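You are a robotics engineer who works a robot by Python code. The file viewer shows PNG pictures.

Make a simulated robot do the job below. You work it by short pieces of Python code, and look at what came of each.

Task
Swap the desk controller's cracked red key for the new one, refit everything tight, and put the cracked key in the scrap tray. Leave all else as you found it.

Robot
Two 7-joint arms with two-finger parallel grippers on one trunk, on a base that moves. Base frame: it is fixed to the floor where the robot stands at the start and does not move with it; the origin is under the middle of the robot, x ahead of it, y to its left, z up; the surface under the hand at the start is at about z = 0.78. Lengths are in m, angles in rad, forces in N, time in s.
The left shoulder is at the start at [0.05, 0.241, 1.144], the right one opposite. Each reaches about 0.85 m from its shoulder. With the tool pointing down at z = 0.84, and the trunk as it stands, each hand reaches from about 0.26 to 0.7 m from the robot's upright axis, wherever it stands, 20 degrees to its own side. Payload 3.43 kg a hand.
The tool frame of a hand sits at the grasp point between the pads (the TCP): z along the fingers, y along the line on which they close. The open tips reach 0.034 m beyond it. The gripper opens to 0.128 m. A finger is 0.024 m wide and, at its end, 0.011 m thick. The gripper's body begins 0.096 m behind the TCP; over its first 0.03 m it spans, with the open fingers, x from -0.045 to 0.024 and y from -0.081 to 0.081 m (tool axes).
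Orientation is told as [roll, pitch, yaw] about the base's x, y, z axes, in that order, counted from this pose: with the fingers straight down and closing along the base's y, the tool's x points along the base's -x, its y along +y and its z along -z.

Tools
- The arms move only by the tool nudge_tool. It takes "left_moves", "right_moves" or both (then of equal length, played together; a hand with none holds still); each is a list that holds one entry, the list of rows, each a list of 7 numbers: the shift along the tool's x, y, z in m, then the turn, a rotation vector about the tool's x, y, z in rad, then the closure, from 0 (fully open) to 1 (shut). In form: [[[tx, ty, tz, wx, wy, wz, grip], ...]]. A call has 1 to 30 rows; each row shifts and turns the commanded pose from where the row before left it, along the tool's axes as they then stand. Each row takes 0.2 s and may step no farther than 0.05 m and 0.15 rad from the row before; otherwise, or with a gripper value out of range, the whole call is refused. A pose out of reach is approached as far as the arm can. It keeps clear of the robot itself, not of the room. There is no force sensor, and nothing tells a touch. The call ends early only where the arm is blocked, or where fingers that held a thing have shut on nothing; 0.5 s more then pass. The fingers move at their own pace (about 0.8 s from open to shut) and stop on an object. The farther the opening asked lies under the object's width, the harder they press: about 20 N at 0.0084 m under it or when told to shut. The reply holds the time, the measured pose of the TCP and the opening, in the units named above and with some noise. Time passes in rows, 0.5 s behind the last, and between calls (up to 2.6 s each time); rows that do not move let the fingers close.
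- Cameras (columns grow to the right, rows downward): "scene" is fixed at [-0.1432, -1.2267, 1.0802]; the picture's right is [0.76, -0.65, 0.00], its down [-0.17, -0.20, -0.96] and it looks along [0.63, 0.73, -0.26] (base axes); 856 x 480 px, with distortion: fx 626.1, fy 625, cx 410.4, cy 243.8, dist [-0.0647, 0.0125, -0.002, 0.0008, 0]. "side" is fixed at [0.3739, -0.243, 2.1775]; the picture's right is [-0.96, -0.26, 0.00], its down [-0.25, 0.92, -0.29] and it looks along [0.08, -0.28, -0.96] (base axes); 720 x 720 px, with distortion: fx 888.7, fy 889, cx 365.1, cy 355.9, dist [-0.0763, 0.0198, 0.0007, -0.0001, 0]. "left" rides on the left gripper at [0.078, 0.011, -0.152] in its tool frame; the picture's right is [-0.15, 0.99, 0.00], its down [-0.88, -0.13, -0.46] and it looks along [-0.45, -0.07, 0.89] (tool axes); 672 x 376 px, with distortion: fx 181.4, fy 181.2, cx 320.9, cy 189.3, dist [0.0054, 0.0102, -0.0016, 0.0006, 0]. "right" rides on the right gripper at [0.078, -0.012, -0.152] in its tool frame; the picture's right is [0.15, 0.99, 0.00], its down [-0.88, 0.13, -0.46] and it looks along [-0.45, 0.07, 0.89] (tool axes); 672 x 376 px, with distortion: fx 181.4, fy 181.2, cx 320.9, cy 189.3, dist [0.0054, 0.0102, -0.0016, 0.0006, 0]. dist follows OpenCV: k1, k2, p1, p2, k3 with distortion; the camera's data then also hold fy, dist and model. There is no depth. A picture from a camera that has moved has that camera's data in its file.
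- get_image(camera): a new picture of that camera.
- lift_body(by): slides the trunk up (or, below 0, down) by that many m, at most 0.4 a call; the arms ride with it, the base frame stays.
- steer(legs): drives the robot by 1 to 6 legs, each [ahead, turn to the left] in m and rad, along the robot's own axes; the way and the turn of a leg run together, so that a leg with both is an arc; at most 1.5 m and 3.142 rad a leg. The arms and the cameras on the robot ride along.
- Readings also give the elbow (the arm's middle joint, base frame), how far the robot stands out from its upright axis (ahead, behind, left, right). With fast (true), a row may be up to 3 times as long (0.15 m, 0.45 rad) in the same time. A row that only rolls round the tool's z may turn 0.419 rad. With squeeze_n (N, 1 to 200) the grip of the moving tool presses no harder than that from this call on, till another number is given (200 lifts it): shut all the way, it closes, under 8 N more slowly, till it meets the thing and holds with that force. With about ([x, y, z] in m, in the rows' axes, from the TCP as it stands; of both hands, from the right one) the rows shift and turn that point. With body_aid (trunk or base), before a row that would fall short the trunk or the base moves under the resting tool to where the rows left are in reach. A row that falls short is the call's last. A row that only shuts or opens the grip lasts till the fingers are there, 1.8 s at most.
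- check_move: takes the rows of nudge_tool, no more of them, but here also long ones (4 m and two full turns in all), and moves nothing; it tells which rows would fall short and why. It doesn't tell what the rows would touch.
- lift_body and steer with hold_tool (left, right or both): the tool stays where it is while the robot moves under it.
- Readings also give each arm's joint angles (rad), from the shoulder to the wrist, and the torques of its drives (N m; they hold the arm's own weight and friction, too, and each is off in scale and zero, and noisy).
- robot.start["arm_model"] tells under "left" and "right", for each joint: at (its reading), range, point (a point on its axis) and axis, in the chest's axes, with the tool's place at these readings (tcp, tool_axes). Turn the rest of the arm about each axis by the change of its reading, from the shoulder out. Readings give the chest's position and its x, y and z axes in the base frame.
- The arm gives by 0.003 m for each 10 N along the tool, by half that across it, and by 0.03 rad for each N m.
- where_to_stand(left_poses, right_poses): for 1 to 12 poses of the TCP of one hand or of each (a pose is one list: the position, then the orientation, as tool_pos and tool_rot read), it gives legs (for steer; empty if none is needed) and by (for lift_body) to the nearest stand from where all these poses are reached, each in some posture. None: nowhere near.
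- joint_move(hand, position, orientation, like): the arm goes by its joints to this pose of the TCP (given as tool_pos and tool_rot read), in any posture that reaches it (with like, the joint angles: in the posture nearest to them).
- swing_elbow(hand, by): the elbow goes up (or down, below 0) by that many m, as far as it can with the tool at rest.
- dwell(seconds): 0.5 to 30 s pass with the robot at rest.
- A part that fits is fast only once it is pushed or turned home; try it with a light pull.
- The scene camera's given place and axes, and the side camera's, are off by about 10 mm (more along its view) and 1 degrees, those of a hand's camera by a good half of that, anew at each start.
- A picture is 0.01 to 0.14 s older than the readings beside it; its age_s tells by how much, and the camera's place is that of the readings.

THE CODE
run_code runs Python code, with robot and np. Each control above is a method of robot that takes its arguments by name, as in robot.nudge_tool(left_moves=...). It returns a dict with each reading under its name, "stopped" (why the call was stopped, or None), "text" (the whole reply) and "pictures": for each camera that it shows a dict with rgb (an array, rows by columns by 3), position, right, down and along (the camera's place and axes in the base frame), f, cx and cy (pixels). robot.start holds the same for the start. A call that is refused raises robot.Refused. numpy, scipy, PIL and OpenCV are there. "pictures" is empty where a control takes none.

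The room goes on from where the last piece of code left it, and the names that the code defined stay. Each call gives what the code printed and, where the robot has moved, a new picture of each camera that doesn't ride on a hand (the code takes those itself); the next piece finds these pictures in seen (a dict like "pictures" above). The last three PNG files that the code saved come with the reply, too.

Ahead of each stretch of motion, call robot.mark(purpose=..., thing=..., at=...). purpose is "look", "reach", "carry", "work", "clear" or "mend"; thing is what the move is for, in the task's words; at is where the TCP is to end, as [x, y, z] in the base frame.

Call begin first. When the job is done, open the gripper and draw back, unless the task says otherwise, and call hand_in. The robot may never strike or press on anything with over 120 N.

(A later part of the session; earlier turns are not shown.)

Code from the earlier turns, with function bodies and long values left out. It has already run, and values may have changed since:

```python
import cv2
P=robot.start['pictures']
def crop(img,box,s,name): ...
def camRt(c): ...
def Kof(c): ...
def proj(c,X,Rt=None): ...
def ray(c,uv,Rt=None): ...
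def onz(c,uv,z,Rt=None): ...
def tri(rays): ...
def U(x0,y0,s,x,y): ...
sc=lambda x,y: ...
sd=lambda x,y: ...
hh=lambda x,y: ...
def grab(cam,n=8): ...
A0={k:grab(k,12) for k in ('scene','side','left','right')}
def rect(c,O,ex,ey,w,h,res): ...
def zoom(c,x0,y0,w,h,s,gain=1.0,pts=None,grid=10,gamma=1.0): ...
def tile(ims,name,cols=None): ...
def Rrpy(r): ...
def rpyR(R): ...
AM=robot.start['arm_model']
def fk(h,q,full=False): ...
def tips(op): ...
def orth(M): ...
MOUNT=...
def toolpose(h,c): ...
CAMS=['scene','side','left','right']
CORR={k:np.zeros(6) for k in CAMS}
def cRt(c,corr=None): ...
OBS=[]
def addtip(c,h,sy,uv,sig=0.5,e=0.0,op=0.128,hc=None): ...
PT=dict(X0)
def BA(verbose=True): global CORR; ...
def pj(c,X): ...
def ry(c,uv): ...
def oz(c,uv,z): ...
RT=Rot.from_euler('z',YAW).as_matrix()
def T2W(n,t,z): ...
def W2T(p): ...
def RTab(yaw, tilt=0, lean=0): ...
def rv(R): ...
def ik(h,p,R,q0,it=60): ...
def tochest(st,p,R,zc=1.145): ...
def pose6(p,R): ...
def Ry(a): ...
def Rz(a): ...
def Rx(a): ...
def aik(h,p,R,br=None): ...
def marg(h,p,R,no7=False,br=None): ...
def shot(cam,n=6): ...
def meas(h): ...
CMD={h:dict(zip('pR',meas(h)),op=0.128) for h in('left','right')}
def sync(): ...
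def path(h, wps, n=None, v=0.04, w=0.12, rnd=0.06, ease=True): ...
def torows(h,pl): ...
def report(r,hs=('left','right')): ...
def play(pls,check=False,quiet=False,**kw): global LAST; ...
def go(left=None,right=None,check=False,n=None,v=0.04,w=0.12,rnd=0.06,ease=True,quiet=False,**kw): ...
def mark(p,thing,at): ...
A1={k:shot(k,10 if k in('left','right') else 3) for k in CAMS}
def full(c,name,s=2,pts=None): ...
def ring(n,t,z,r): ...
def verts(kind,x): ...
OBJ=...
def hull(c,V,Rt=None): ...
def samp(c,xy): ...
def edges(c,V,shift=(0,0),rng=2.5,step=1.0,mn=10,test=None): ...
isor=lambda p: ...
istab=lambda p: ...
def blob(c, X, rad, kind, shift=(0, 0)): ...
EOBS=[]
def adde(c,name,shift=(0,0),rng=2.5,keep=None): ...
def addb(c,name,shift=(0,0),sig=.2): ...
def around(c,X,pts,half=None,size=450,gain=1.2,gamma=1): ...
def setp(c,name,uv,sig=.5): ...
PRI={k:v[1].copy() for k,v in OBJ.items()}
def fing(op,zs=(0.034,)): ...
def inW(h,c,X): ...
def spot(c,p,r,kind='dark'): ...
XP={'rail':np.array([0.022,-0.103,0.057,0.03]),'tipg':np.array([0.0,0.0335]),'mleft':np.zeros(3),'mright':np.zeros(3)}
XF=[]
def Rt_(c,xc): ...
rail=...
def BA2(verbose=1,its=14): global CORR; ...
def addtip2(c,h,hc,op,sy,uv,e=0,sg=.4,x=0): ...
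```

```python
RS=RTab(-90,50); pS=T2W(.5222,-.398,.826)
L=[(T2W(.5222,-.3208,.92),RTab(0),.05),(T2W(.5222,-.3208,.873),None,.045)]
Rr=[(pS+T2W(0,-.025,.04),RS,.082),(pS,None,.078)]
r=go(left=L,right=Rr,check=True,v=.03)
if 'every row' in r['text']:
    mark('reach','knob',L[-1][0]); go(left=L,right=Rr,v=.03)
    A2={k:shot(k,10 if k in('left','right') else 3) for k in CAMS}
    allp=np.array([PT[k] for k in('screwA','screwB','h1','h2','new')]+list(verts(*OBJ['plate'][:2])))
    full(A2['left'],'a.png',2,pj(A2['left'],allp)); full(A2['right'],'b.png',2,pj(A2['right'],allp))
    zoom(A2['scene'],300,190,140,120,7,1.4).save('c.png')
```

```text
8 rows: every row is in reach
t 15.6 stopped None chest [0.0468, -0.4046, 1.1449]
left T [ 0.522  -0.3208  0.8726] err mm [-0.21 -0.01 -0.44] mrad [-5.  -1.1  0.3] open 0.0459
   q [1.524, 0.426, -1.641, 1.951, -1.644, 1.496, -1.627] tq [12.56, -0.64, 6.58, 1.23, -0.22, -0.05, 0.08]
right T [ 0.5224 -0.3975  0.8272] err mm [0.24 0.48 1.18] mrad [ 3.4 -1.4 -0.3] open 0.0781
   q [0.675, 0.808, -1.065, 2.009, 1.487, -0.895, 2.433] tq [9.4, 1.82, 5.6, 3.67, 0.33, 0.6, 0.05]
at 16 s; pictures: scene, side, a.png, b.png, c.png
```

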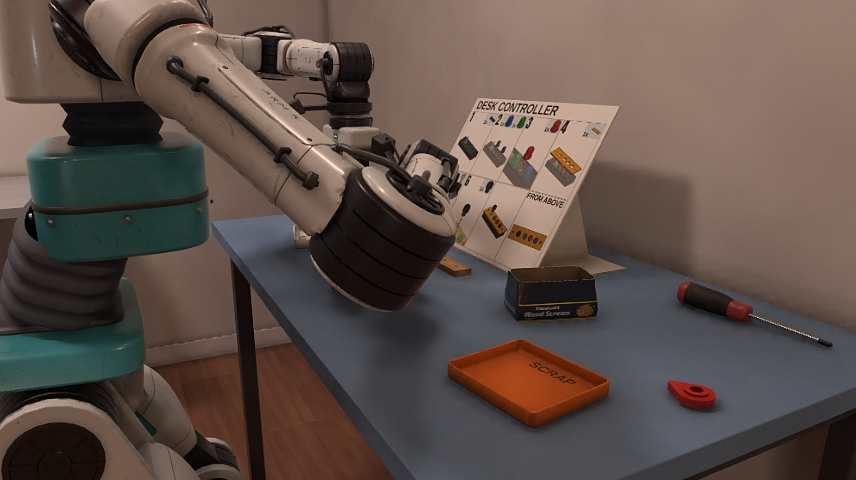

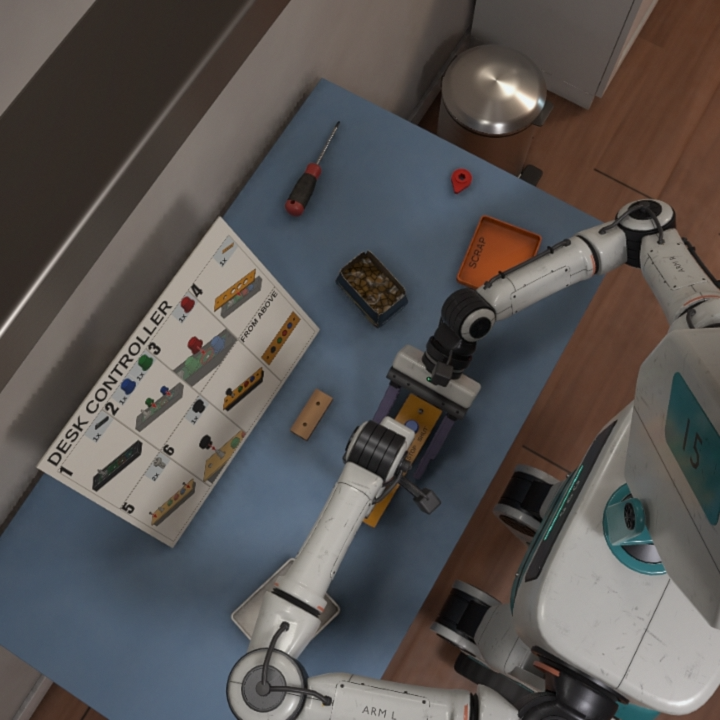

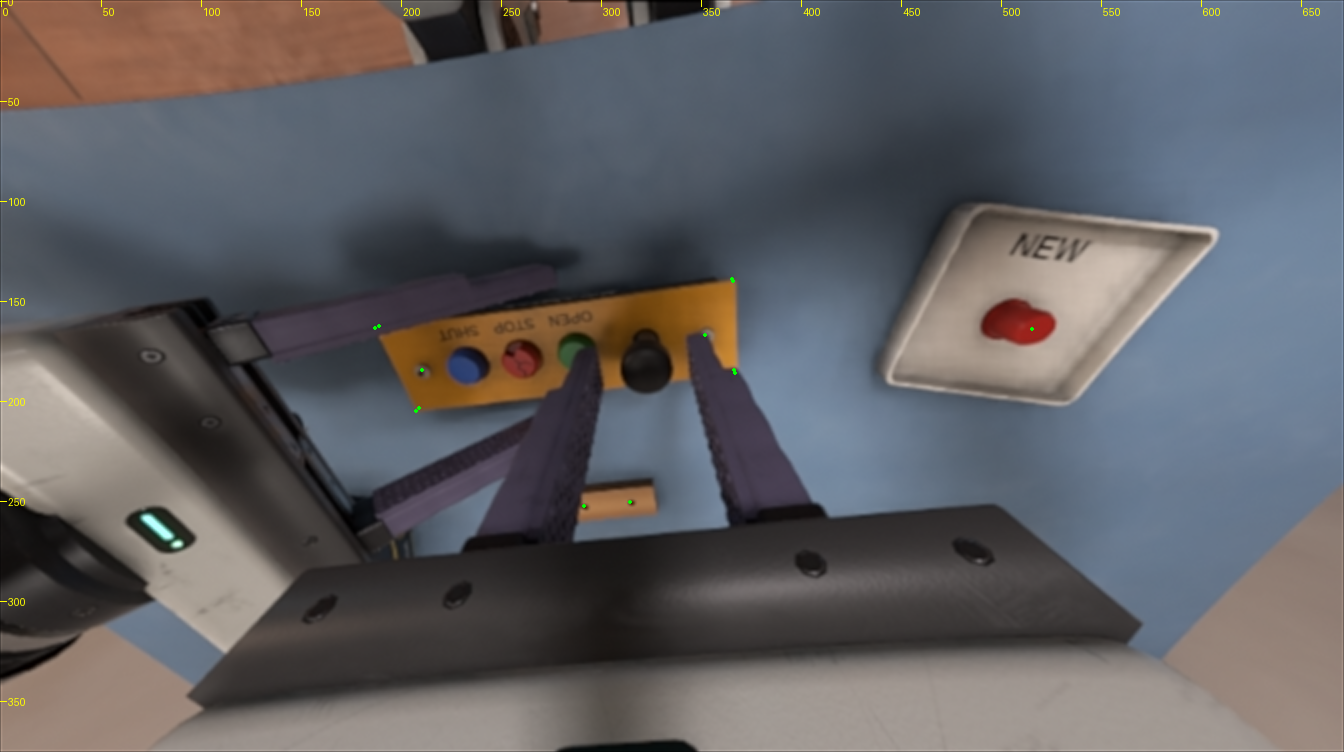

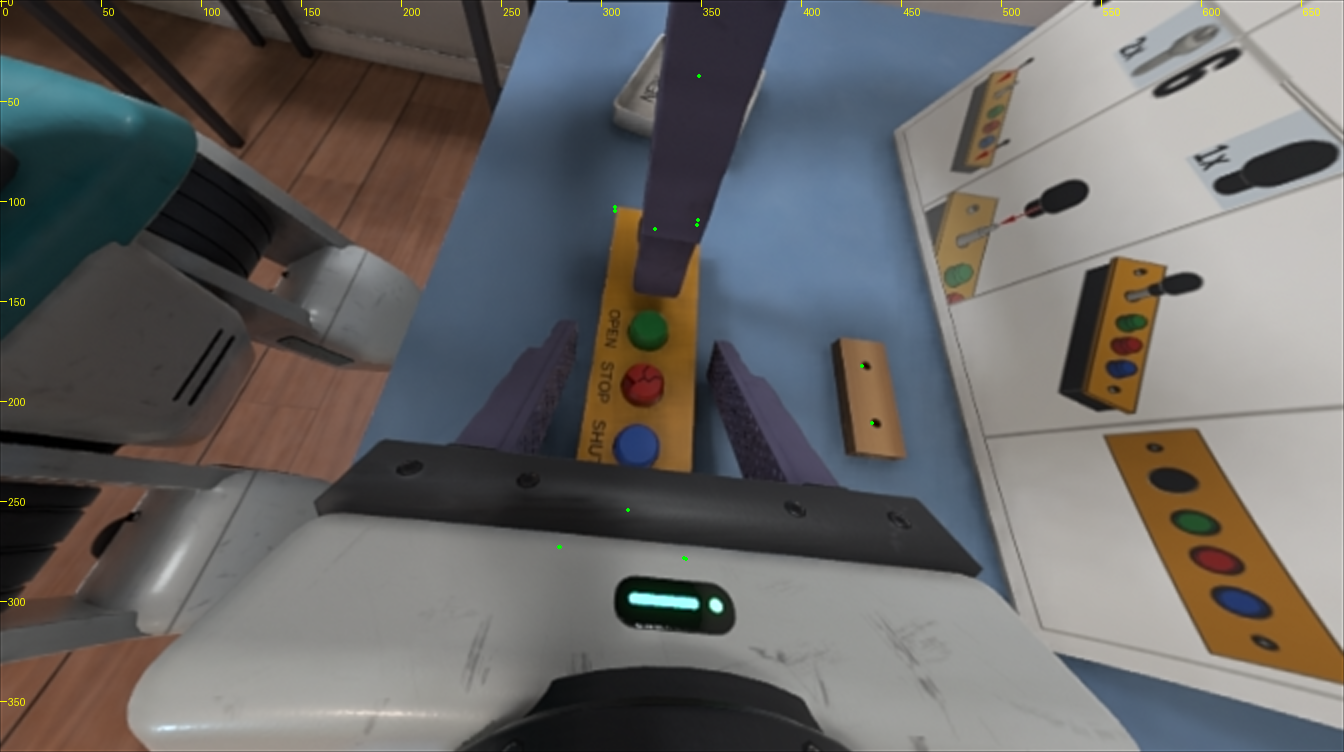

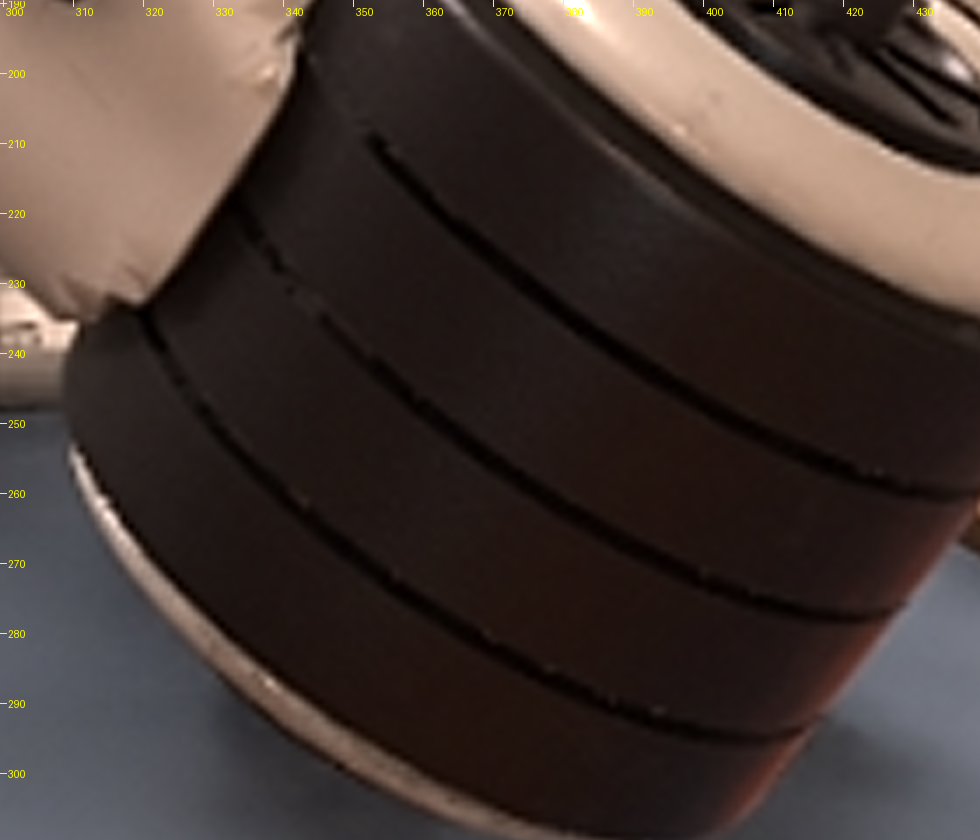

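```python
ims=[]
for c,names,bl in [(A2['left'],['plate','green','redk','blue','knobh'],{'screwB':(0,0),'h1':(0,0)}),(A2['right'],['plate','green','redk','blue'],{'h1':(1.5,0),'h2':(1.5,0)})]:
    e=[adde(c,n,(0,0),2.5) for n in names]+[addb(c,n,sh) for n,sh in bl.items()]
    ims.append(around(c,np.vstack([verts(*OBJ[k][:2]) for k in('plate','rack','knobh')]),np.vstack(e),size=700))
tile(ims,'a.png')
setp(A2['right'],'card',(446.3,65),1.0)
addtip2(A2['right'],'left',A2['left'],.0459,-1,(327.5,146.5),0.010,.8)
BA2(2)
```

```text
scene [ 0.0049  0.0017  0.0065  0.0101 -0.0003 -0.0132] [0.0018 0.0016 0.0017 0.0016 0.0017 0.0017]
side [ 0.0068 -0.0093 -0.0072  0.0019 -0.0003  0.0008] [0.0026 0.003  0.0013 0.0043 0.0036 0.0021]
left [ 0.005   0.01   -0.0108 -0.0012 -0.0042  0.0093] [0.0009 0.0005 0.0004 0.0001 0.0002 0.0004]
right [ 0.0035  0.0057  0.0042 -0.0014  0.0034 -0.0082] [0.0007 0.0007 0.001  0.0002 0.0002 0.0005]
h1 [ 0.6732 -0.3515  0.7869] [0.0003 0.0002 0.0004]
h2 [ 0.6734 -0.3917  0.7865] [0.0003 0.0002 0.0004]
neck [ 0.9014 -0.7572  0.7878] [0.0017 0.0013 0.0015]
new [ 0.5482 -0.0905  0.8039] [0.0011 0.0011 0.0017]
ptr [ 0.6722 -0.867   0.7879] [0.001 0.001 0.001]
screwA [ 0.5226 -0.2836  0.8104] [0.0002 0.0002 0.0005]
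screwB [ 0.523  -0.46    0.8093] [0.0002 0.0002 0.0004]
tip [ 0.9183 -0.8578  0.7792] [0.0016 0.0013 0.0013]
blue [ 0.5229 -0.4301  0.8165  0.0113  0.01    0.0024] [0.0001 0.0002 0.0005]
green [ 0.5229 -0.3617  0.8163  0.0115  0.0095  0.0025] [0.0002 0.0002 0.0006]
knobh [ 0.5229 -0.3197  0.8512  0.0129  0.0137  0.0032] [0.0002 0.0002 0.0006]
plate [ 0.5232 -0.3717  0.8066  0.0008  0.0583  0.2131  0.0037] [0.0001 0.0002 0.0003]
redk [ 0.5231 -0.3958  0.8163  0.0115  0.0099  0.0024] [0.0002 0.0002 0.0006]
{'rail': array([ 0.0218, -0.1026,  0.0536,  0.0294]), 'tipg': array([0.0005, 0.035 ])}
res ('left', 'rail', 0.3) [-0.05  0.29  0.37  0.04  0.34 -0.06 -0.02 -0.33]
res ('right', 'rail', 0.3) [ 0.    0.13  0.31  0.15  0.36 -0.25 -0.08  0.02]
res ('left', 'ftipleft', 0.4) [-0.23  0.39]
res ('left', 'ftipleft', 0.4) [0.17 0.66]
res ('right', 'ftipright', 0.4) [-0.24 -0.02]
res ('right', 'ftipright', 0.4) [-0.06 -0.02]
res ('left', 'ftipleft', 0.4) [0.21 0.64]
res ('left', 'ftipleft', 0.4) [-0.06  0.78]
res ('right', 'ftipright', 0.4) [0.04 0.14]
res ('right', 'ftipright', 0.4) [-0.21 -0.04]
res ('scene', 'ftipleft', 0.6) [ 0.42 -0.2 ]
res ('scene', 'ftipleft', 0.6) [-0.12 -0.14]
res ('scene', 'ftipright', 0.6) [-0.26 -0.87]
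res ('scene', 'ftipright', 0.6) [-1.6  -1.35]
res ('side', 'ftipright', 0.7) [0.65 0.5 ]
res ('side', 'ftipright', 0.7) [0.2  0.48]
res ('right', 'ftipleft', 0.8) [ 0.57 -2.82]
res ('left', 'ftipright', 0.8) [-1.41 -0.48]
res ('left', 'ftipright', 0.8) [-0.82 -0.42]
res ('right', 'ftipleft', 0.8) [-1.03 -1.07]
res ('left', 'h1', 0.2) [0.21 0.4 ]
res ('right', 'h1', 0.2) [-1.13  0.13]
res ('right', 'h2', 0.2) [-1.26  0.07]
res ('scene', 'green', 0.25) 0.3808957770153689
res ('right', 'green', 0.25) 0.4735793793458572
at 16 s; pictures: a.png
```

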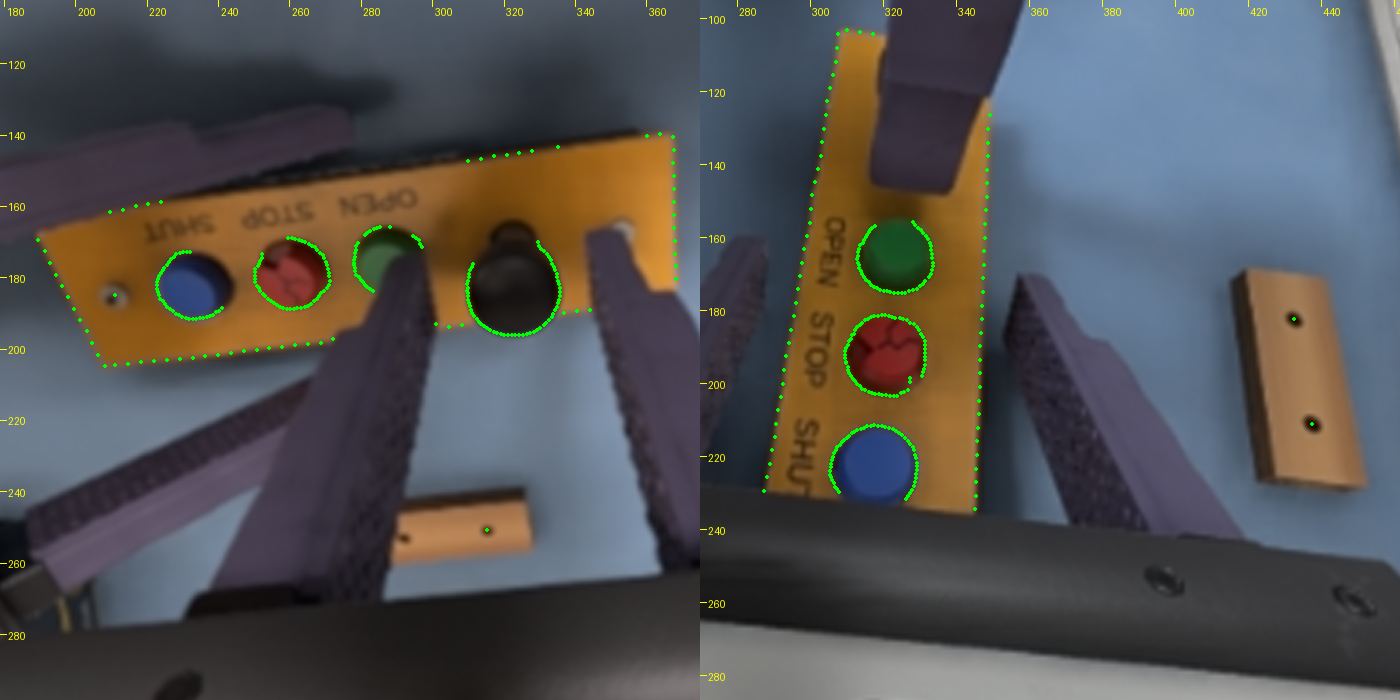

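```python
def intr(c,dk):
    d=np.array(c['dist'],float).copy(); d[0]+=dk[3]
    return c['f']*(1+dk[0]),c['fy']*(1+dk[0]+dk[4]),c['cx']+dk[1]*c['f'],c['cy']+dk[2]*c['f'],d
def proj(c,X,Rt=None):
    Rt=Rt if Rt is not None else camRt(c); R,t=Rt[:2]; fx,fy,cx,cy,(k1,k2,p1,p2,k3)=intr(c,Rt[2] if len(Rt)>2 else np.zeros(5))
    X=np.atleast_2d(X); Y=(X-t)@R
    x=Y[:,0]/Y[:,2]; y=Y[:,1]/Y[:,2]; r2=x*x+y*y
    g=1+k1*r2+k2*r2**2+k3*r2**3
    xd=x*g+2*p1*x*y+p2*(r2+2*x*x); yd=y*g+p1*(r2+2*y*y)+2*p2*x*y
    return np.stack([fx*xd+cx,fy*yd+cy],1)
def ray(c,uv,Rt=None):
    Rt=Rt if Rt is not None else camRt(c); R,t=Rt[:2]; fx,fy,cx,cy,d=intr(c,Rt[2] if len(Rt)>2 else np.zeros(5))
    p=cv2.undistortPointsIter(np.array([[uv]],float),np.array([[fx,0,cx],[0,fy,cy],[0,0,1.]]),d,None,None,(3,100,1e-10))[0,0]
    d=R@np.array([p[0],p[1],1]); return t,d/np.linalg.norm(d)
def Rt_(c,xc):
    if '_Rt' not in c: c['_Rt']=camRt(c)
    R,t=c['_Rt']; return R@cv2.Rodrigues(xc[:3].copy())[0],t+R@xc[3:6],xc[6:11]
def cRt(c,corr=None): return Rt_(c,CORR[c['cam']])
CORR={k:np.r_[v[:6],np.zeros(5)] for k,v in CORR.items()}; NC=11
def addtip2(c,h,hc,op,sy,uv,e=0,sg=.4,x=0):
    Rh,th=toolpose(h,hc)
    XF.append(([('c',c['cam']),('x','tipg')],lambda v:(proj(c,Rh@np.array([x,sy*(op/2+e+v[NC]),v[NC+1]])+th,Rt_(c,v))[0]-uv)/sg,1,3,(c['cam'],'ftip'+h,sg)))
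XF.clear()
for h in rail:
    Rh,th=toolpose(h,A1[h])
    XF.append(([('c',h),('x','rail')],lambda v,h=h,Rh=Rh,th=th:((proj(A1[h],np.array([[v[11],y,v[12]] for y in(-v[13],-v[14],v[14],v[13])])@Rh.T+th,Rt_(A1[h],v))-np.array(rail[h]))/.3).ravel(),1,3,(h,'rail',.3)))
for h,sy,uv in (('left',-1,(262.4,187.1)),('left',1,(382.6,171.9)),('right',-1,(265.9,166.6)),('right',1,(375.35,181.35))): addtip2(A0[h],h,A0[h],.128,sy,uv)
addtip2(A1['left'],'left',A1['left'],.0695,-1,(288.5,183.6));addtip2(A1['left'],'left',A1['left'],.0695,1,(354.6,175.3))
addtip2(A1['right'],'right',A1['right'],.0902,-1,(282.3,168.7));addtip2(A1['right'],'right',A1['right'],.0902,1,(360,179.3))
for h,sy,uv in (('left',1,(221.3,114.7)),('left',-1,(251.3,117.1)),('right',1,(302.7,141.0)),('right',-1,(358.8,148.6))): addtip2(A0['scene'],h,A0[h],.128,sy,uv,0.004,.6)
addtip2(A1['side'],'right',A1['right'],.0902,1,(400.7,359.2),0.005,.7,.0115);addtip2(A1['side'],'right',A1['right'],.0902,-1,(462.7,392.7),0.005,.7,.0115)
addtip2(A1['right'],'left',A1['left'],.0695,-1,(335.7,62.5),0.010,.8)
addtip2(A1['left'],'right',A1['right'],.0902,-1,(155.8,154.3),0.0,.8,.0115);addtip2(A1['left'],'right',A1['right'],.0902,1,(195,224),0.005,.8,.0115)
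addtip2(A2['right'],'left',A2['left'],.0459,-1,(327.5,146.5),0.010,.8)
XF.append(([('x','tipg')],lambda v:(v-[0,.0338])/[.0004,.0004],1,99,None))
def BA2(verbose=1,its=14):
    global CORR
    names=sorted({o[1] for o in OBS if isinstance(o[1],str)}); on=sorted({o[1] for o in EOBS})
    for n in names:
        if n not in PT: PT[n]=tri([ry(o[0],o[2]) for o in OBS if isinstance(o[1],str) and o[1]==n])[0]
    for n in on: PRI.setdefault(n,OBJ[n][1].copy())
    blocks=[('c',k,CORR[k]) for k in CAMS]+[('p',n,PT[n]) for n in names]+[('o',n,OBJ[n][1]) for n in on]+[('x',n,XP[n]) for n in XP]
    idx={};k0=0
    for a,b,v in blocks: idx[a,b]=np.arange(k0,k0+len(v)); k0+=len(v)
    x=np.concatenate([b[2] for b in blocks]).astype(float)
    F=[(np.concatenate([idx[k] for k in f[0]]),)+tuple(f[1:]) for f in XF]
    for c,n,uv,sg in OBS:
        F.append((np.r_[idx['c',c['cam']],idx['p',n]],lambda v,c=c,uv=uv,sg=sg:(proj(c,v[NC:],Rt_(c,v))[0]-uv)/sg,1.0,2.5,(c['cam'],n,sg)))
    for c,n,e in EOBS:
        def f(v,c=c,n=n,e=e):
            eq=hull(c,verts(OBJ[n][0],v[NC:]),Rt_(c,v))[1]; d=(e@eq[:,:2].T+eq[:,2]).max(1); return (d-.7*np.clip(d,-1,1).mean())/.25
        F.append((np.r_[idx['c',c['cam']],idx['o',n]],f,min(1,(12 if OBJ[n][0]=='box' else 4)/len(e)),1.5,(c['cam'],n,.25)))
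    for k in CAMS: F.append((idx['c',k],lambda v,k=k:v/np.r_[np.array([.012,.012,.012,.008,.008,.015])*(1 if k in('scene','side') else .7),.008,.008,.008,.005,.001],1,99,None))
    for n in on: F.append((idx['o',n],lambda v,n=n:(v-PRI[n])/OBJ[n][2],1,99,None))
    for it in range(its):
        H=np.zeros((k0,k0));g=np.zeros(k0);cost=0
        for I,f,w,cs,_ in F:
            v=x[I]; r=f(v); J=np.stack([(f(v+1e-5*e_)-r)/1e-5 for e_ in np.eye(len(v))],1)
            ww=w/(1+(r/(cs*(30 if it<3 else 1)))**2); H[np.ix_(I,I)]+=J.T@(J*ww[:,None]); g[I]+=J.T@(ww*r); cost+=(ww*r*r).sum()
        x=x-np.linalg.solve(H+np.eye(k0),g)
    C=np.sqrt(np.diag(np.linalg.inv(H+np.eye(k0))))
    CORR={k:x[idx['c',k]] for k in CAMS}
    for n in names: PT[n]=x[idx['p',n]]
    for n in on: OBJ[n][1]=x[idx['o',n]]
    for n in XP: XP[n]=x[idx['x',n]]
    if verbose:
        print('cost',cost)
        for k in CAMS: print(k,CORR[k],C[idx['c',k]][6:])
        for n in names: 
            if not n.startswith(('card','_')): print(n,W2T(PT[n]),C[idx['p',n]])
        for n in on: print(n,OBJ[n][1],C[idx['o',n]][:3])
        print(XP)
        for I,f,w,cs,tag in F:
            r=f(x[I])
            if tag and (np.median(np.abs(r))>1.5 or tag[1].startswith(('ftip','rail')) and verbose>1): print('res',tag,(r*tag[2]).round(2) if len(r)<=8 else np.median(np.abs(r))*tag[2])
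BA2(2)
```

```text
cost 213.7857715262191
scene [ 0.0049 -0.0024  0.0044  0.0082  0.     -0.0149  0.0009 -0.0061  0.0005  0.0017 -0.0004] [0.0058 0.0051 0.0062 0.0047 0.001 ]
side [ 0.0055 -0.008  -0.0058  0.0011  0.0024 -0.0008  0.0015  0.0004  0.0034 -0.0004 -0.0001] [0.0062 0.0065 0.006  0.005  0.0009]
left [ 0.0068  0.0067 -0.0101 -0.0006 -0.0045  0.0097 -0.0022  0.0001 -0.0034  0.0041 -0.0014] [0.0023 0.0017 0.0034 0.0016 0.0009]
right [ 0.0087 -0.0004  0.0055 -0.0015  0.0035 -0.0083 -0.0023 -0.0063 -0.0054  0.0044 -0.0009] [0.0032 0.002  0.0036 0.0026 0.0009]
h1 [ 0.6731 -0.3521  0.7875] [0.0004 0.0003 0.0005]
h2 [ 0.6733 -0.3922  0.7871] [0.0004 0.0003 0.0005]
neck [ 0.9001 -0.7574  0.7893] [0.0018 0.0016 0.0016]
new [ 0.5484 -0.0909  0.8042] [0.0011 0.0012 0.0018]
ptr [ 0.6712 -0.8674  0.789 ] [0.0011 0.0016 0.0012]
screwA [ 0.5225 -0.2839  0.811 ] [0.0003 0.0003 0.0006]
screwB [ 0.5229 -0.4603  0.8092] [0.0002 0.0003 0.0004]
tc1 [0.3725 0.1747 0.7775] [0.0015 0.002  0.0024]
tip [ 0.9164 -0.8577  0.781 ] [0.0018 0.0019 0.0016]
blue [ 0.5227 -0.4304  0.8166  0.0112  0.01    0.0024] [0.0002 0.0002 0.0006]
green [ 0.5227 -0.3619  0.8166  0.0114  0.0096  0.0025] [0.0002 0.0002 0.0006]
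knobh [ 0.5228 -0.3198  0.8513  0.0129  0.0136  0.003 ] [0.0002 0.0002 0.0006]
plate [ 0.5231 -0.3719  0.8065 -0.0006  0.0584  0.2133  0.0034] [0.0001 0.0002 0.0004]
redk [ 0.5229 -0.3961  0.8167  0.0114  0.0102  0.0024] [0.0002 0.0002 0.0006]
{'rail': array([ 0.0202, -0.1011,  0.055 ,  0.0302]), 'tipg': array([0.0006, 0.0352])}
res ('left', 'rail', 0.3) [ 0.01  0.23  0.21 -0.13  0.08 -0.09  0.   -0.07]
res ('right', 'rail', 0.3) [ 0.17  0.1  -0.02  0.03  0.17 -0.24  0.16  0.22]
res ('left', 'ftipleft', 0.4) [-0.16  0.32]
res ('left', 'ftipleft', 0.4) [0.28 0.49]
res ('right', 'ftipright', 0.4) [0.05 0.  ]
res ('right', 'ftipright', 0.4) [ 0.02 -0.24]
res ('left', 'ftipleft', 0.4) [0.2  0.55]
res ('left', 'ftipleft', 0.4) [0.04 0.64]
res ('right', 'ftipright', 0.4) [0.22 0.12]
res ('right', 'ftipright', 0.4) [-0.13 -0.23]
res ('scene', 'ftipleft', 0.6) [ 0.48 -0.09]
res ('scene', 'ftipleft', 0.6) [0.03 0.02]
res ('scene', 'ftipright', 0.6) [ 0.08 -0.62]
res ('scene', 'ftipright', 0.6) [-1.08 -1.  ]
res ('side', 'ftipright', 0.7) [0.29 0.58]
res ('side', 'ftipright', 0.7) [0.04 0.53]
res ('right', 'ftipleft', 0.8) [ 0.38 -2.03]
res ('left', 'ftipright', 0.8) [-1.07 -0.5 ]
res ('left', 'ftipright', 0.8) [-0.31 -0.51]
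res ('right', 'ftipleft', 0.8) [-1.04 -0.74]
res ('left', 'h1', 0.2) [0.24 0.41]
at 16 s; pictures: none, as the robot has not moved
```

```python
def hold(h,n,op=None): 
    return [(CMD[h]['p'].copy(),CMD[h]['R'].copy(),CMD[h]['op'] if op is None else op)]*n
def dT(h,n=0,t=0,z=0): return CMD[h]['p']+T2W(n,t,z)
mark('reach','knob',dT('left',.0005,.0007,-.001))
go(left=[(dT('left',.0005,.0007,-.001),None,0.012)],right=[(dT('right',.0003),None,0.045)],n=1,quiet=True)
r=play({'left':hold('left',1),'right':hold('right',1)})
KNOB_GRIP=meas('left'); KNOB_CMD=dict(CMD['left'])
B0={k:shot(k,6) for k in('left','right')}
mark('work','knob',dT('left',z=.012))
go(left=[(dT('left',z=.012),None,None)],n=5); report(LAST,['right'])
B1={k:shot(k,6) for k in('left','right')}
tile([zoom(B[k],240,100,160,130,4,1.3) for B in(B0,B1) for k in('left','right')],'a.png',2)
```

```text
t 16.6 stopped None chest [0.0469, -0.4045, 1.1449]
left T [ 0.5227 -0.3193  0.8718] err mm [ 0.03  0.83 -0.19] mrad [-5.6 -0.4 -1.7] open 0.0252
   q [1.524, 0.429, -1.641, 1.951, -1.644, 1.496, -1.63] tq [13.18, -1.79, 6.99, 0.72, -0.16, -0.19, 0.09]
right T [ 0.5219 -0.3973  0.8272] err mm [-0.58  0.73  1.19] mrad [ 0.6 -1.2 -0.4] open 0.0573
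   q [0.677, 0.806, -1.065, 2.009, 1.485, -0.897, 2.438] tq [9.02, 2.29, 5.82, 3.93, 0.47, 0.77, 0.0]
t 17.9 stopped None chest [0.0469, -0.4046, 1.1449]
left T [ 0.5241 -0.3204  0.8827] err mm [ 1.38 -0.34 -1.26] mrad [-1.1 -0.1  0.5] open 0.0252
   q [1.543, 0.428, -1.623, 1.953, -1.618, 1.517, -1.628] tq [12.81, -1.71, 6.78, 0.63, -0.11, 0.11, 0.14]
t 17.9 stopped None chest [0.0469, -0.4046, 1.1449]
right T [ 0.5218 -0.3978  0.8272] err mm [-0.71  0.25  1.24] mrad [ 5.8 -1.   1.7] open 0.0573
   q [0.675, 0.806, -1.065, 2.007, 1.491, -0.895, 2.431] tq [9.07, 2.26, 5.73, 3.81, 0.37, 0.76, 0.06]
at 18 s; pictures: scene, side, a.png
```

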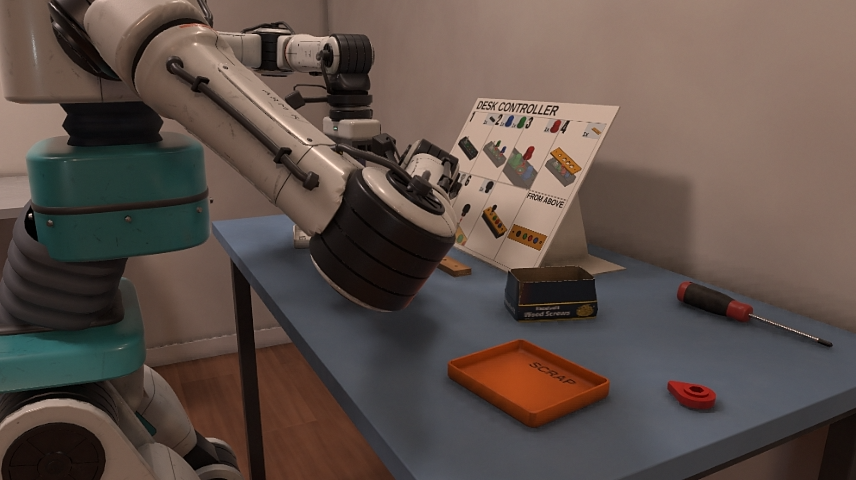

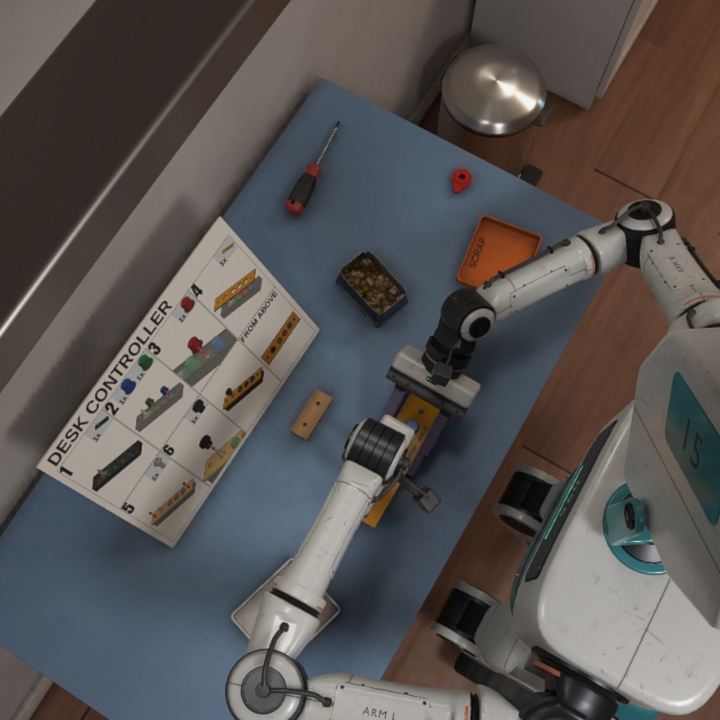

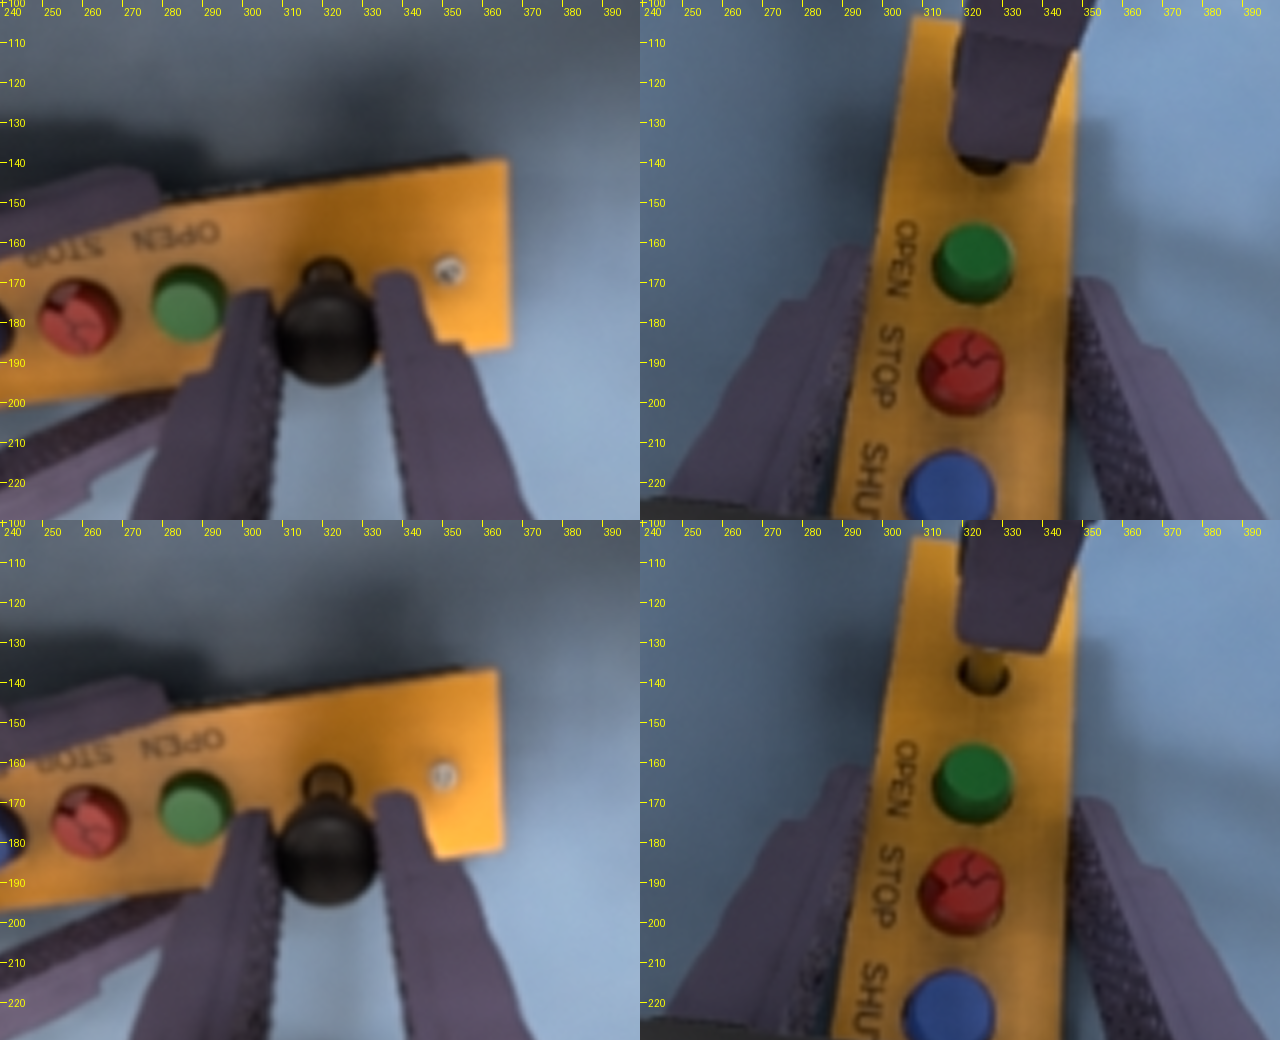

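```python
g=lambda c:cv2.cvtColor(c['rgbf'],cv2.COLOR_RGB2GRAY)
print(cv2.phaseCorrelate(g(B0['right'])[100:230,400:530].astype(np.float64),g(B1['right'])[100:230,400:530].astype(np.float64),cv2.createHanningWindow((130,130),cv2.CV_64F)))
print(pj(B1['right'],PT['h1'])-pj(B0['right'],PT['h1']))
def hp(c,dp=None):
    # hand pose of a hand picture, with its own small correction (table axes)
    if '_hp' not in c: c['_hp']=toolpose(c['cam'],c)
    R,t=c['_hp']; dp=c.get('dp',np.zeros(6)) if dp is None else dp
    return cv2.Rodrigues(RT@dp[:3])[0]@R,t+RT@dp[3:]
def Rt_(c,xc,dp=None):
    if c['cam'] in MOUNT:
        Rh,th=hp(c,dp); Rm,tm=MOUNT[c['cam']]; R=Rh@Rm; t=th+Rh@tm
    else:
        if '_Rt' not in c: c['_Rt']=camRt(c)
        R,t=c['_Rt']
    return R@cv2.Rodrigues(xc[:3].copy())[0],t+R@xc[3:6],xc[6:11]
SDP=np.array([.002,.002,.002,.0005,.0005,.0005])
TIPS=[]
def addtip2(c,h,hc,op,sy,uv,e=0,sg=.4,x=0): TIPS.append((c,hc,op,sy,np.array(uv),e,sg,x))
for h,sy,uv in (('left',-1,(262.4,187.1)),('left',1,(382.6,171.9)),('right',-1,(265.9,166.6)),('right',1,(375.35,181.35))): addtip2(A0[h],h,A0[h],.128,sy,uv)
addtip2(A1['left'],'left',A1['left'],.0695,-1,(288.5,183.6));addtip2(A1['left'],'left',A1['left'],.0695,1,(354.6,175.3))
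addtip2(A1['right'],'right',A1['right'],.0902,-1,(282.3,168.7));addtip2(A1['right'],'right',A1['right'],.0902,1,(360,179.3))
for h,sy,uv in (('left',1,(221.3,114.7)),('left',-1,(251.3,117.1)),('right',1,(302.7,141.0)),('right',-1,(358.8,148.6))): addtip2(A0['scene'],h,A0[h],.128,sy,uv,0.004,.6)
addtip2(A1['side'],'right',A1['right'],.0902,1,(400.7,359.2),0.005,.7,.0115);addtip2(A1['side'],'right',A1['right'],.0902,-1,(462.7,392.7),0.005,.7,.0115)
addtip2(A1['right'],'left',A1['left'],.0695,-1,(335.7,62.5),0.010,.8)
addtip2(A1['left'],'right',A1['right'],.0902,-1,(155.8,154.3),0.0,.8,.0115);addtip2(A1['left'],'right',A1['right'],.0902,1,(195,224),0.005,.8,.0115)
addtip2(A2['right'],'left',A2['left'],.0459,-1,(327.5,146.5),0.010,.8)
def solve(V,F,its=12,fixed=()):
    keys=[k for k in V if k not in fixed]; idx={};k0=0
    for k in keys: idx[k]=np.arange(k0,k0+len(V[k])); k0+=len(V[k])
    for it in range(its):
        H=np.eye(k0);g=np.zeros(k0);cost=0
        for ks,f,w,cs,_ in F:
            r=f(V); cols=[];I=[]
            for k in dict.fromkeys(ks):
                if k not in idx: continue
                v0=V[k]
                for j in range(len(v0)):
                    v=v0.copy(); v[j]+=1e-5; V[k]=v; cols.append((f(V)-r)/1e-5)
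                V[k]=v0; I+=list(idx[k])
            ww=w/(1+(r/(cs*(10 if it<3 else 1)))**2); cost+=(ww*r*r).sum()
            if cols: J=np.stack(cols,1); H[np.ix_(I,I)]+=J.T@(J*ww[:,None]); g[I]+=J.T@(ww*r)
        dx=np.linalg.solve(H,g)
        for k in keys: V[k]=V[k]-dx[idx[k]]
    C=np.sqrt(np.diag(np.linalg.inv(H))); return {k:C[idx[k]] for k in keys},cost
def ck(c): return [('c',c['cam']),('d',id(c))]
def cV(c,V): return Rt_(c,V.get(('c',c['cam']),CORR[c['cam']]),V.get(('d',id(c))))
INTR=np.array([.003,.003,.003,.002,.0005])
def BA2(verbose=1,its=10):
    names=sorted({o[1] for o in OBS}); on=sorted({o[1] for o in EOBS})
    for n in names:
        if n not in PT: PT[n]=tri([ry(o[0],o[2]) for o in OBS if o[1]==n])[0]
    for n in on: PRI.setdefault(n,OBJ[n][1].copy())
    pics={id(o[0]):o[0] for o in OBS+EOBS+TIPS+[(t[1],) for t in TIPS] if o[0]['cam'] in MOUNT}
    V={('c',k):CORR[k] for k in CAMS}; V.update({('p',n):PT[n] for n in names}); V.update({('o',n):OBJ[n][1].astype(float) for n in on}); V.update({('x',n):XP[n] for n in XP}); V.update({('d',i):c.get('dp',np.zeros(6)) for i,c in pics.items()})
    F=[]
    for h in rail:
        def f(V,h=h):
            c=A1[h]; Rh,th=hp(c,V['d',id(c)]); v=V['x','rail']; return ((proj(c,np.array([[v[0],y,v[1]] for y in(-v[2],-v[3],v[3],v[2])])@Rh.T+th,cV(c,V))-np.array(rail[h]))/.3).ravel()
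        F.append(([('c',h),('x','rail')],f,1,3,(h,'rail',.3)))
    for tp in TIPS:
        def f(V,tp=tp):
            c,hc,op,sy,uv,e,sg,x=tp; Rh,th=hp(hc,V['d',id(hc)]); v=V['x','tipg']; return (proj(c,Rh@np.array([x,sy*(op/2+e+v[0]),v[1]])+th,cV(c,V))[0]-uv)/sg
        F.append((ck(tp[0])+[('d',id(tp[1])),('x','tipg')],f,1,3,(tp[0]['cam'],'ftip'+tp[1]['cam'],tp[6])))
    F.append(([('x','tipg')],lambda V:(V['x','tipg']-[0,.0338])/[.0004,.0004],1,99,None))
    for c,n,uv,sg in OBS: F.append((ck(c)+[('p',n)],lambda V,c=c,n=n,uv=uv,sg=sg:(proj(c,V['p',n],cV(c,V))[0]-uv)/sg,1.0,2.5,(c['cam'],n,sg)))
    for c,n,e in EOBS:
        def f(V,c=c,n=n,e=e):
            eq=hull(c,verts(OBJ[n][0],V['o',n]),cV(c,V))[1]; d=(e@eq[:,:2].T+eq[:,2]).max(1); return (d-.7*np.clip(d,-1,1).mean())/.25
        F.append((ck(c)+[('o',n)],f,min(1,(12 if OBJ[n][0]=='box' else 4)/len(e)),1.5,(c['cam'],n,.25)))
    for k in CAMS: F.append(([('c',k)],lambda V,k=k:V['c',k]/np.r_[np.array([.012,.012,.012,.008,.008,.015])*(1 if k in('scene','side') else .7),INTR],1,99,None))
    for n in on: F.append(([('o',n)],lambda V,n=n:(V['o',n]-PRI[n])/OBJ[n][2],1,99,None))
    for i,c in pics.items(): F.append(([('d',i)],lambda V,i=i,c=c:(V['d',i]-c.get('dp0',0))/c.get('sdp',SDP),1,99,None))
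    C,cost=solve(V,F,its)
    for k in CAMS: CORR[k]=V['c',k]
    for n in names: PT[n]=V['p',n]
    for n in on: OBJ[n][1]=V['o',n]
    for n in XP: XP[n]=V['x',n]
    for i,c in pics.items(): c['dp']=V['d',i]
    if verbose:
        print('cost',cost)
        for k in CAMS: print(k,CORR[k])
        for n in names: 
            if not n.startswith(('cardT','_')): print(n,W2T(PT[n]),C['p',n])
        for n in on: print(n,OBJ[n][1],C['o',n][:3])
        print(XP)
        if verbose>1:
            for c in pics.values(): print(c['cam'],(c['dp']*1000).round(1))
        for ks,f,w,cs,tag in F:
            r=f(V)
            if tag and (np.median(np.abs(r))>1.5 or tag[1].startswith(('ftip','rail')) and verbose>2): print('res',tag,(r*tag[2]).round(2) if len(r)<=8 else np.median(np.abs(r))*tag[2])
for c in (B0['left'],B1['left']):
    for n in ('plate','redk','blue'): adde(c,n)
    for n in ('screwA','screwB'): addb(c,n)
BA2(3)
print('base bottom corner',[W2T(oz(A0['scene'],sc(579,588),z)) for z in(.776,.78)],'base top corner',W2T(oz(A0['scene'],sc(571,489),OBJ['plate'][1][2])))
```

```text
((0.6223310414822407, 0.6715381064154826), 0.9750649514709414)
[[0.0411 0.129 ]]
cost 170.1517143864665
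scene [ 0.006   0.0022  0.0031  0.0086 -0.0016 -0.0095 -0.0006 -0.0009 -0.0002  0.0001 -0.0001]
side [ 0.0075 -0.0065 -0.006  -0.0016  0.0008  0.002   0.0002 -0.0002  0.0005 -0.0001 -0.    ]
left [ 0.0019  0.006  -0.0091 -0.0008 -0.0043  0.008  -0.0008 -0.0011 -0.0012  0.0003 -0.0002]
right [ 0.0038  0.0011  0.0047 -0.0009  0.0036 -0.0097 -0.0001 -0.0025 -0.0001 -0.0003 -0.0001]
card [ 0.7467 -0.0823  0.7841] [0.0015 0.0013 0.0016]
h1 [ 0.6726 -0.3524  0.7896] [0.0006 0.0004 0.0007]
h2 [ 0.6727 -0.3924  0.7893] [0.0006 0.0004 0.0007]
neck [ 0.8987 -0.7567  0.7921] [0.0019 0.0017 0.0017]
new [ 0.5485 -0.0915  0.8055] [0.0012 0.0012 0.0018]
ptr [ 0.6699 -0.8664  0.7923] [0.0012 0.0015 0.0012]
screwA [ 0.5227 -0.2844  0.812 ] [0.0004 0.0003 0.0007]
screwB [ 0.5227 -0.4603  0.8117] [0.0003 0.0004 0.0006]
tc1 [0.3738 0.1756 0.7784] [0.0017 0.0021 0.0024]
tip [ 0.9149 -0.857   0.7843] [0.0018 0.0018 0.0016]
blue [ 0.5226 -0.4305  0.8188  0.0111  0.0099  0.0024] [0.0003 0.0003 0.0007]
green [ 0.5226 -0.3623  0.8184  0.0114  0.0093  0.0025] [0.0003 0.0003 0.0007]
knobh [ 0.5229 -0.3204  0.853   0.0128  0.0134  0.003 ] [0.0003 0.0003 0.0008]
plate [ 0.5229 -0.3723  0.809  -0.001   0.058   0.2124  0.0035] [0.0003 0.0003 0.0006]
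redk [ 0.5228 -0.3963  0.8187  0.0114  0.01    0.0024] [0.0003 0.0003 0.0007]
{'rail': array([ 0.0224, -0.1041,  0.0535,  0.0294]), 'tipg': array([0.0007, 0.0344])}
left [ 1.5 -0.8  0.5  0.   0.3 -0.2]
right [ 0.7 -1.5 -0.2  0.5  0.1 -0.3]
left [ 0.1  1.2 -0.3 -0.3 -0.2 -0.3]
right [ 2.4 -1.2 -0.6  0.3  0.4  0.8]
left [ 0.2  0.3 -0.3  0.2 -0.6 -0.3]
right [-0.4  0.7  0.  -0.3  0.6 -0.1]
left [-1.1 -0.3  1.1  0.1 -0.6 -0. ]
left [-0.4  0.7 -1.3 -0.6 -0.   0.4]
res ('left', 'rail', 0.3) [ 0.02  0.13 -0.01 -0.02 -0.08  0.05  0.03 -0.16]
res ('right', 'rail', 0.3) [-0.01  0.03 -0.02  0.07  0.12 -0.21 -0.08  0.14]
res ('left', 'ftipleft', 0.4) [0.19 0.03]
res ('left', 'ftipleft', 0.4) [0.3  0.11]
res ('right', 'ftipright', 0.4) [-0.08  0.2 ]
res ('right', 'ftipright', 0.4) [-0.09  0.07]
res ('left', 'ftipleft', 0.4) [0.42 0.24]
res ('left', 'ftipleft', 0.4) [0.16 0.27]
res ('right', 'ftipright', 0.4) [0.08 0.33]
res ('right', 'ftipright', 0.4) [-0.21  0.07]
res ('scene', 'ftipleft', 0.6) [ 0.19 -0.22]
res ('scene', 'ftipleft', 0.6) [-0.16  0.04]
res ('scene', 'ftipright', 0.6) [ 0.15 -0.39]
res ('scene', 'ftipright', 0.6) [-0.75 -0.57]
res ('side', 'ftipright', 0.7) [0.09 0.42]
res ('side', 'ftipright', 0.7) [0.01 0.57]
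res ('right', 'ftipleft', 0.8) [-0.37 -0.99]
res ('left', 'ftipright', 0.8) [-0.04  0.29]
res ('left', 'ftipright', 0.8) [0.44 0.03]
res ('right', 'ftipleft', 0.8) [-0.77  0.12]
base bottom corner [array([ 0.5035, -0.4605,  0.776 ]), array([ 0.4993, -0.4705,  0.78  ])] base top corner [ 0.4929 -0.4823  0.809 ]
at 18 s; pictures: none, as the robot has not moved
```

```python
def zat(c,uv,n,t,back=0):
    o,d=ry(c,uv); X=T2W(n,t,0); s=((X-o)[:2]@d[:2])/(d[:2]@d[:2])-back/np.linalg.norm(d[:2]); return (o+s*d)[2]
print('knob bottom',zat(A0['scene'],sc(440,240),.5229,-.3204,.008),'head bottom',zat(A0['scene'],sc(440,203),.5229,-.3204,.0128))
KB=zat(A0['scene'],sc(440,240),.5229,-.3204,.008)
zK=KNOB_GRIP[0][2]-(KB-.7795); print(zK)
KN=(.61,-.25)
mark('carry','knob',T2W(*KN,zK))
go(left=[(dT('left',z=.028),None,None),(T2W(*KN,.895),None,None),(T2W(*KN,zK+.008),None,None)],v=.022,rnd=.05)
B2={k:shot(k,8) for k in('left','right')}
full(B2['left'],'a.png',2);full(B2['right'],'b.png',2)
tile([around(B2[k],[T2W(.523,-.32,.84),T2W(.523,-.32,.80),T2W(.523,-.28,.81)],None,size=600,gain=1.5) for k in B2],'c.png')
```

```text
knob bottom 0.8276258615518551 head bottom 0.838998150352537
0.8236854255677527
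t 20.4 stopped None chest [0.0462, -0.4051, 1.1453]
left T [ 0.6093 -0.2516  0.8319] err mm [-0.73 -1.64  0.22] mrad [-1.4 -0.9  0.3] open 0.0252
   q [1.461, 0.548, -1.674, 1.693, -1.682, 1.422, -1.998] tq [13.89, -1.6, 6.96, 1.37, -0.2, -0.03, 0.14]
at 20 s; pictures: scene, side, a.png, b.png, c.png
```

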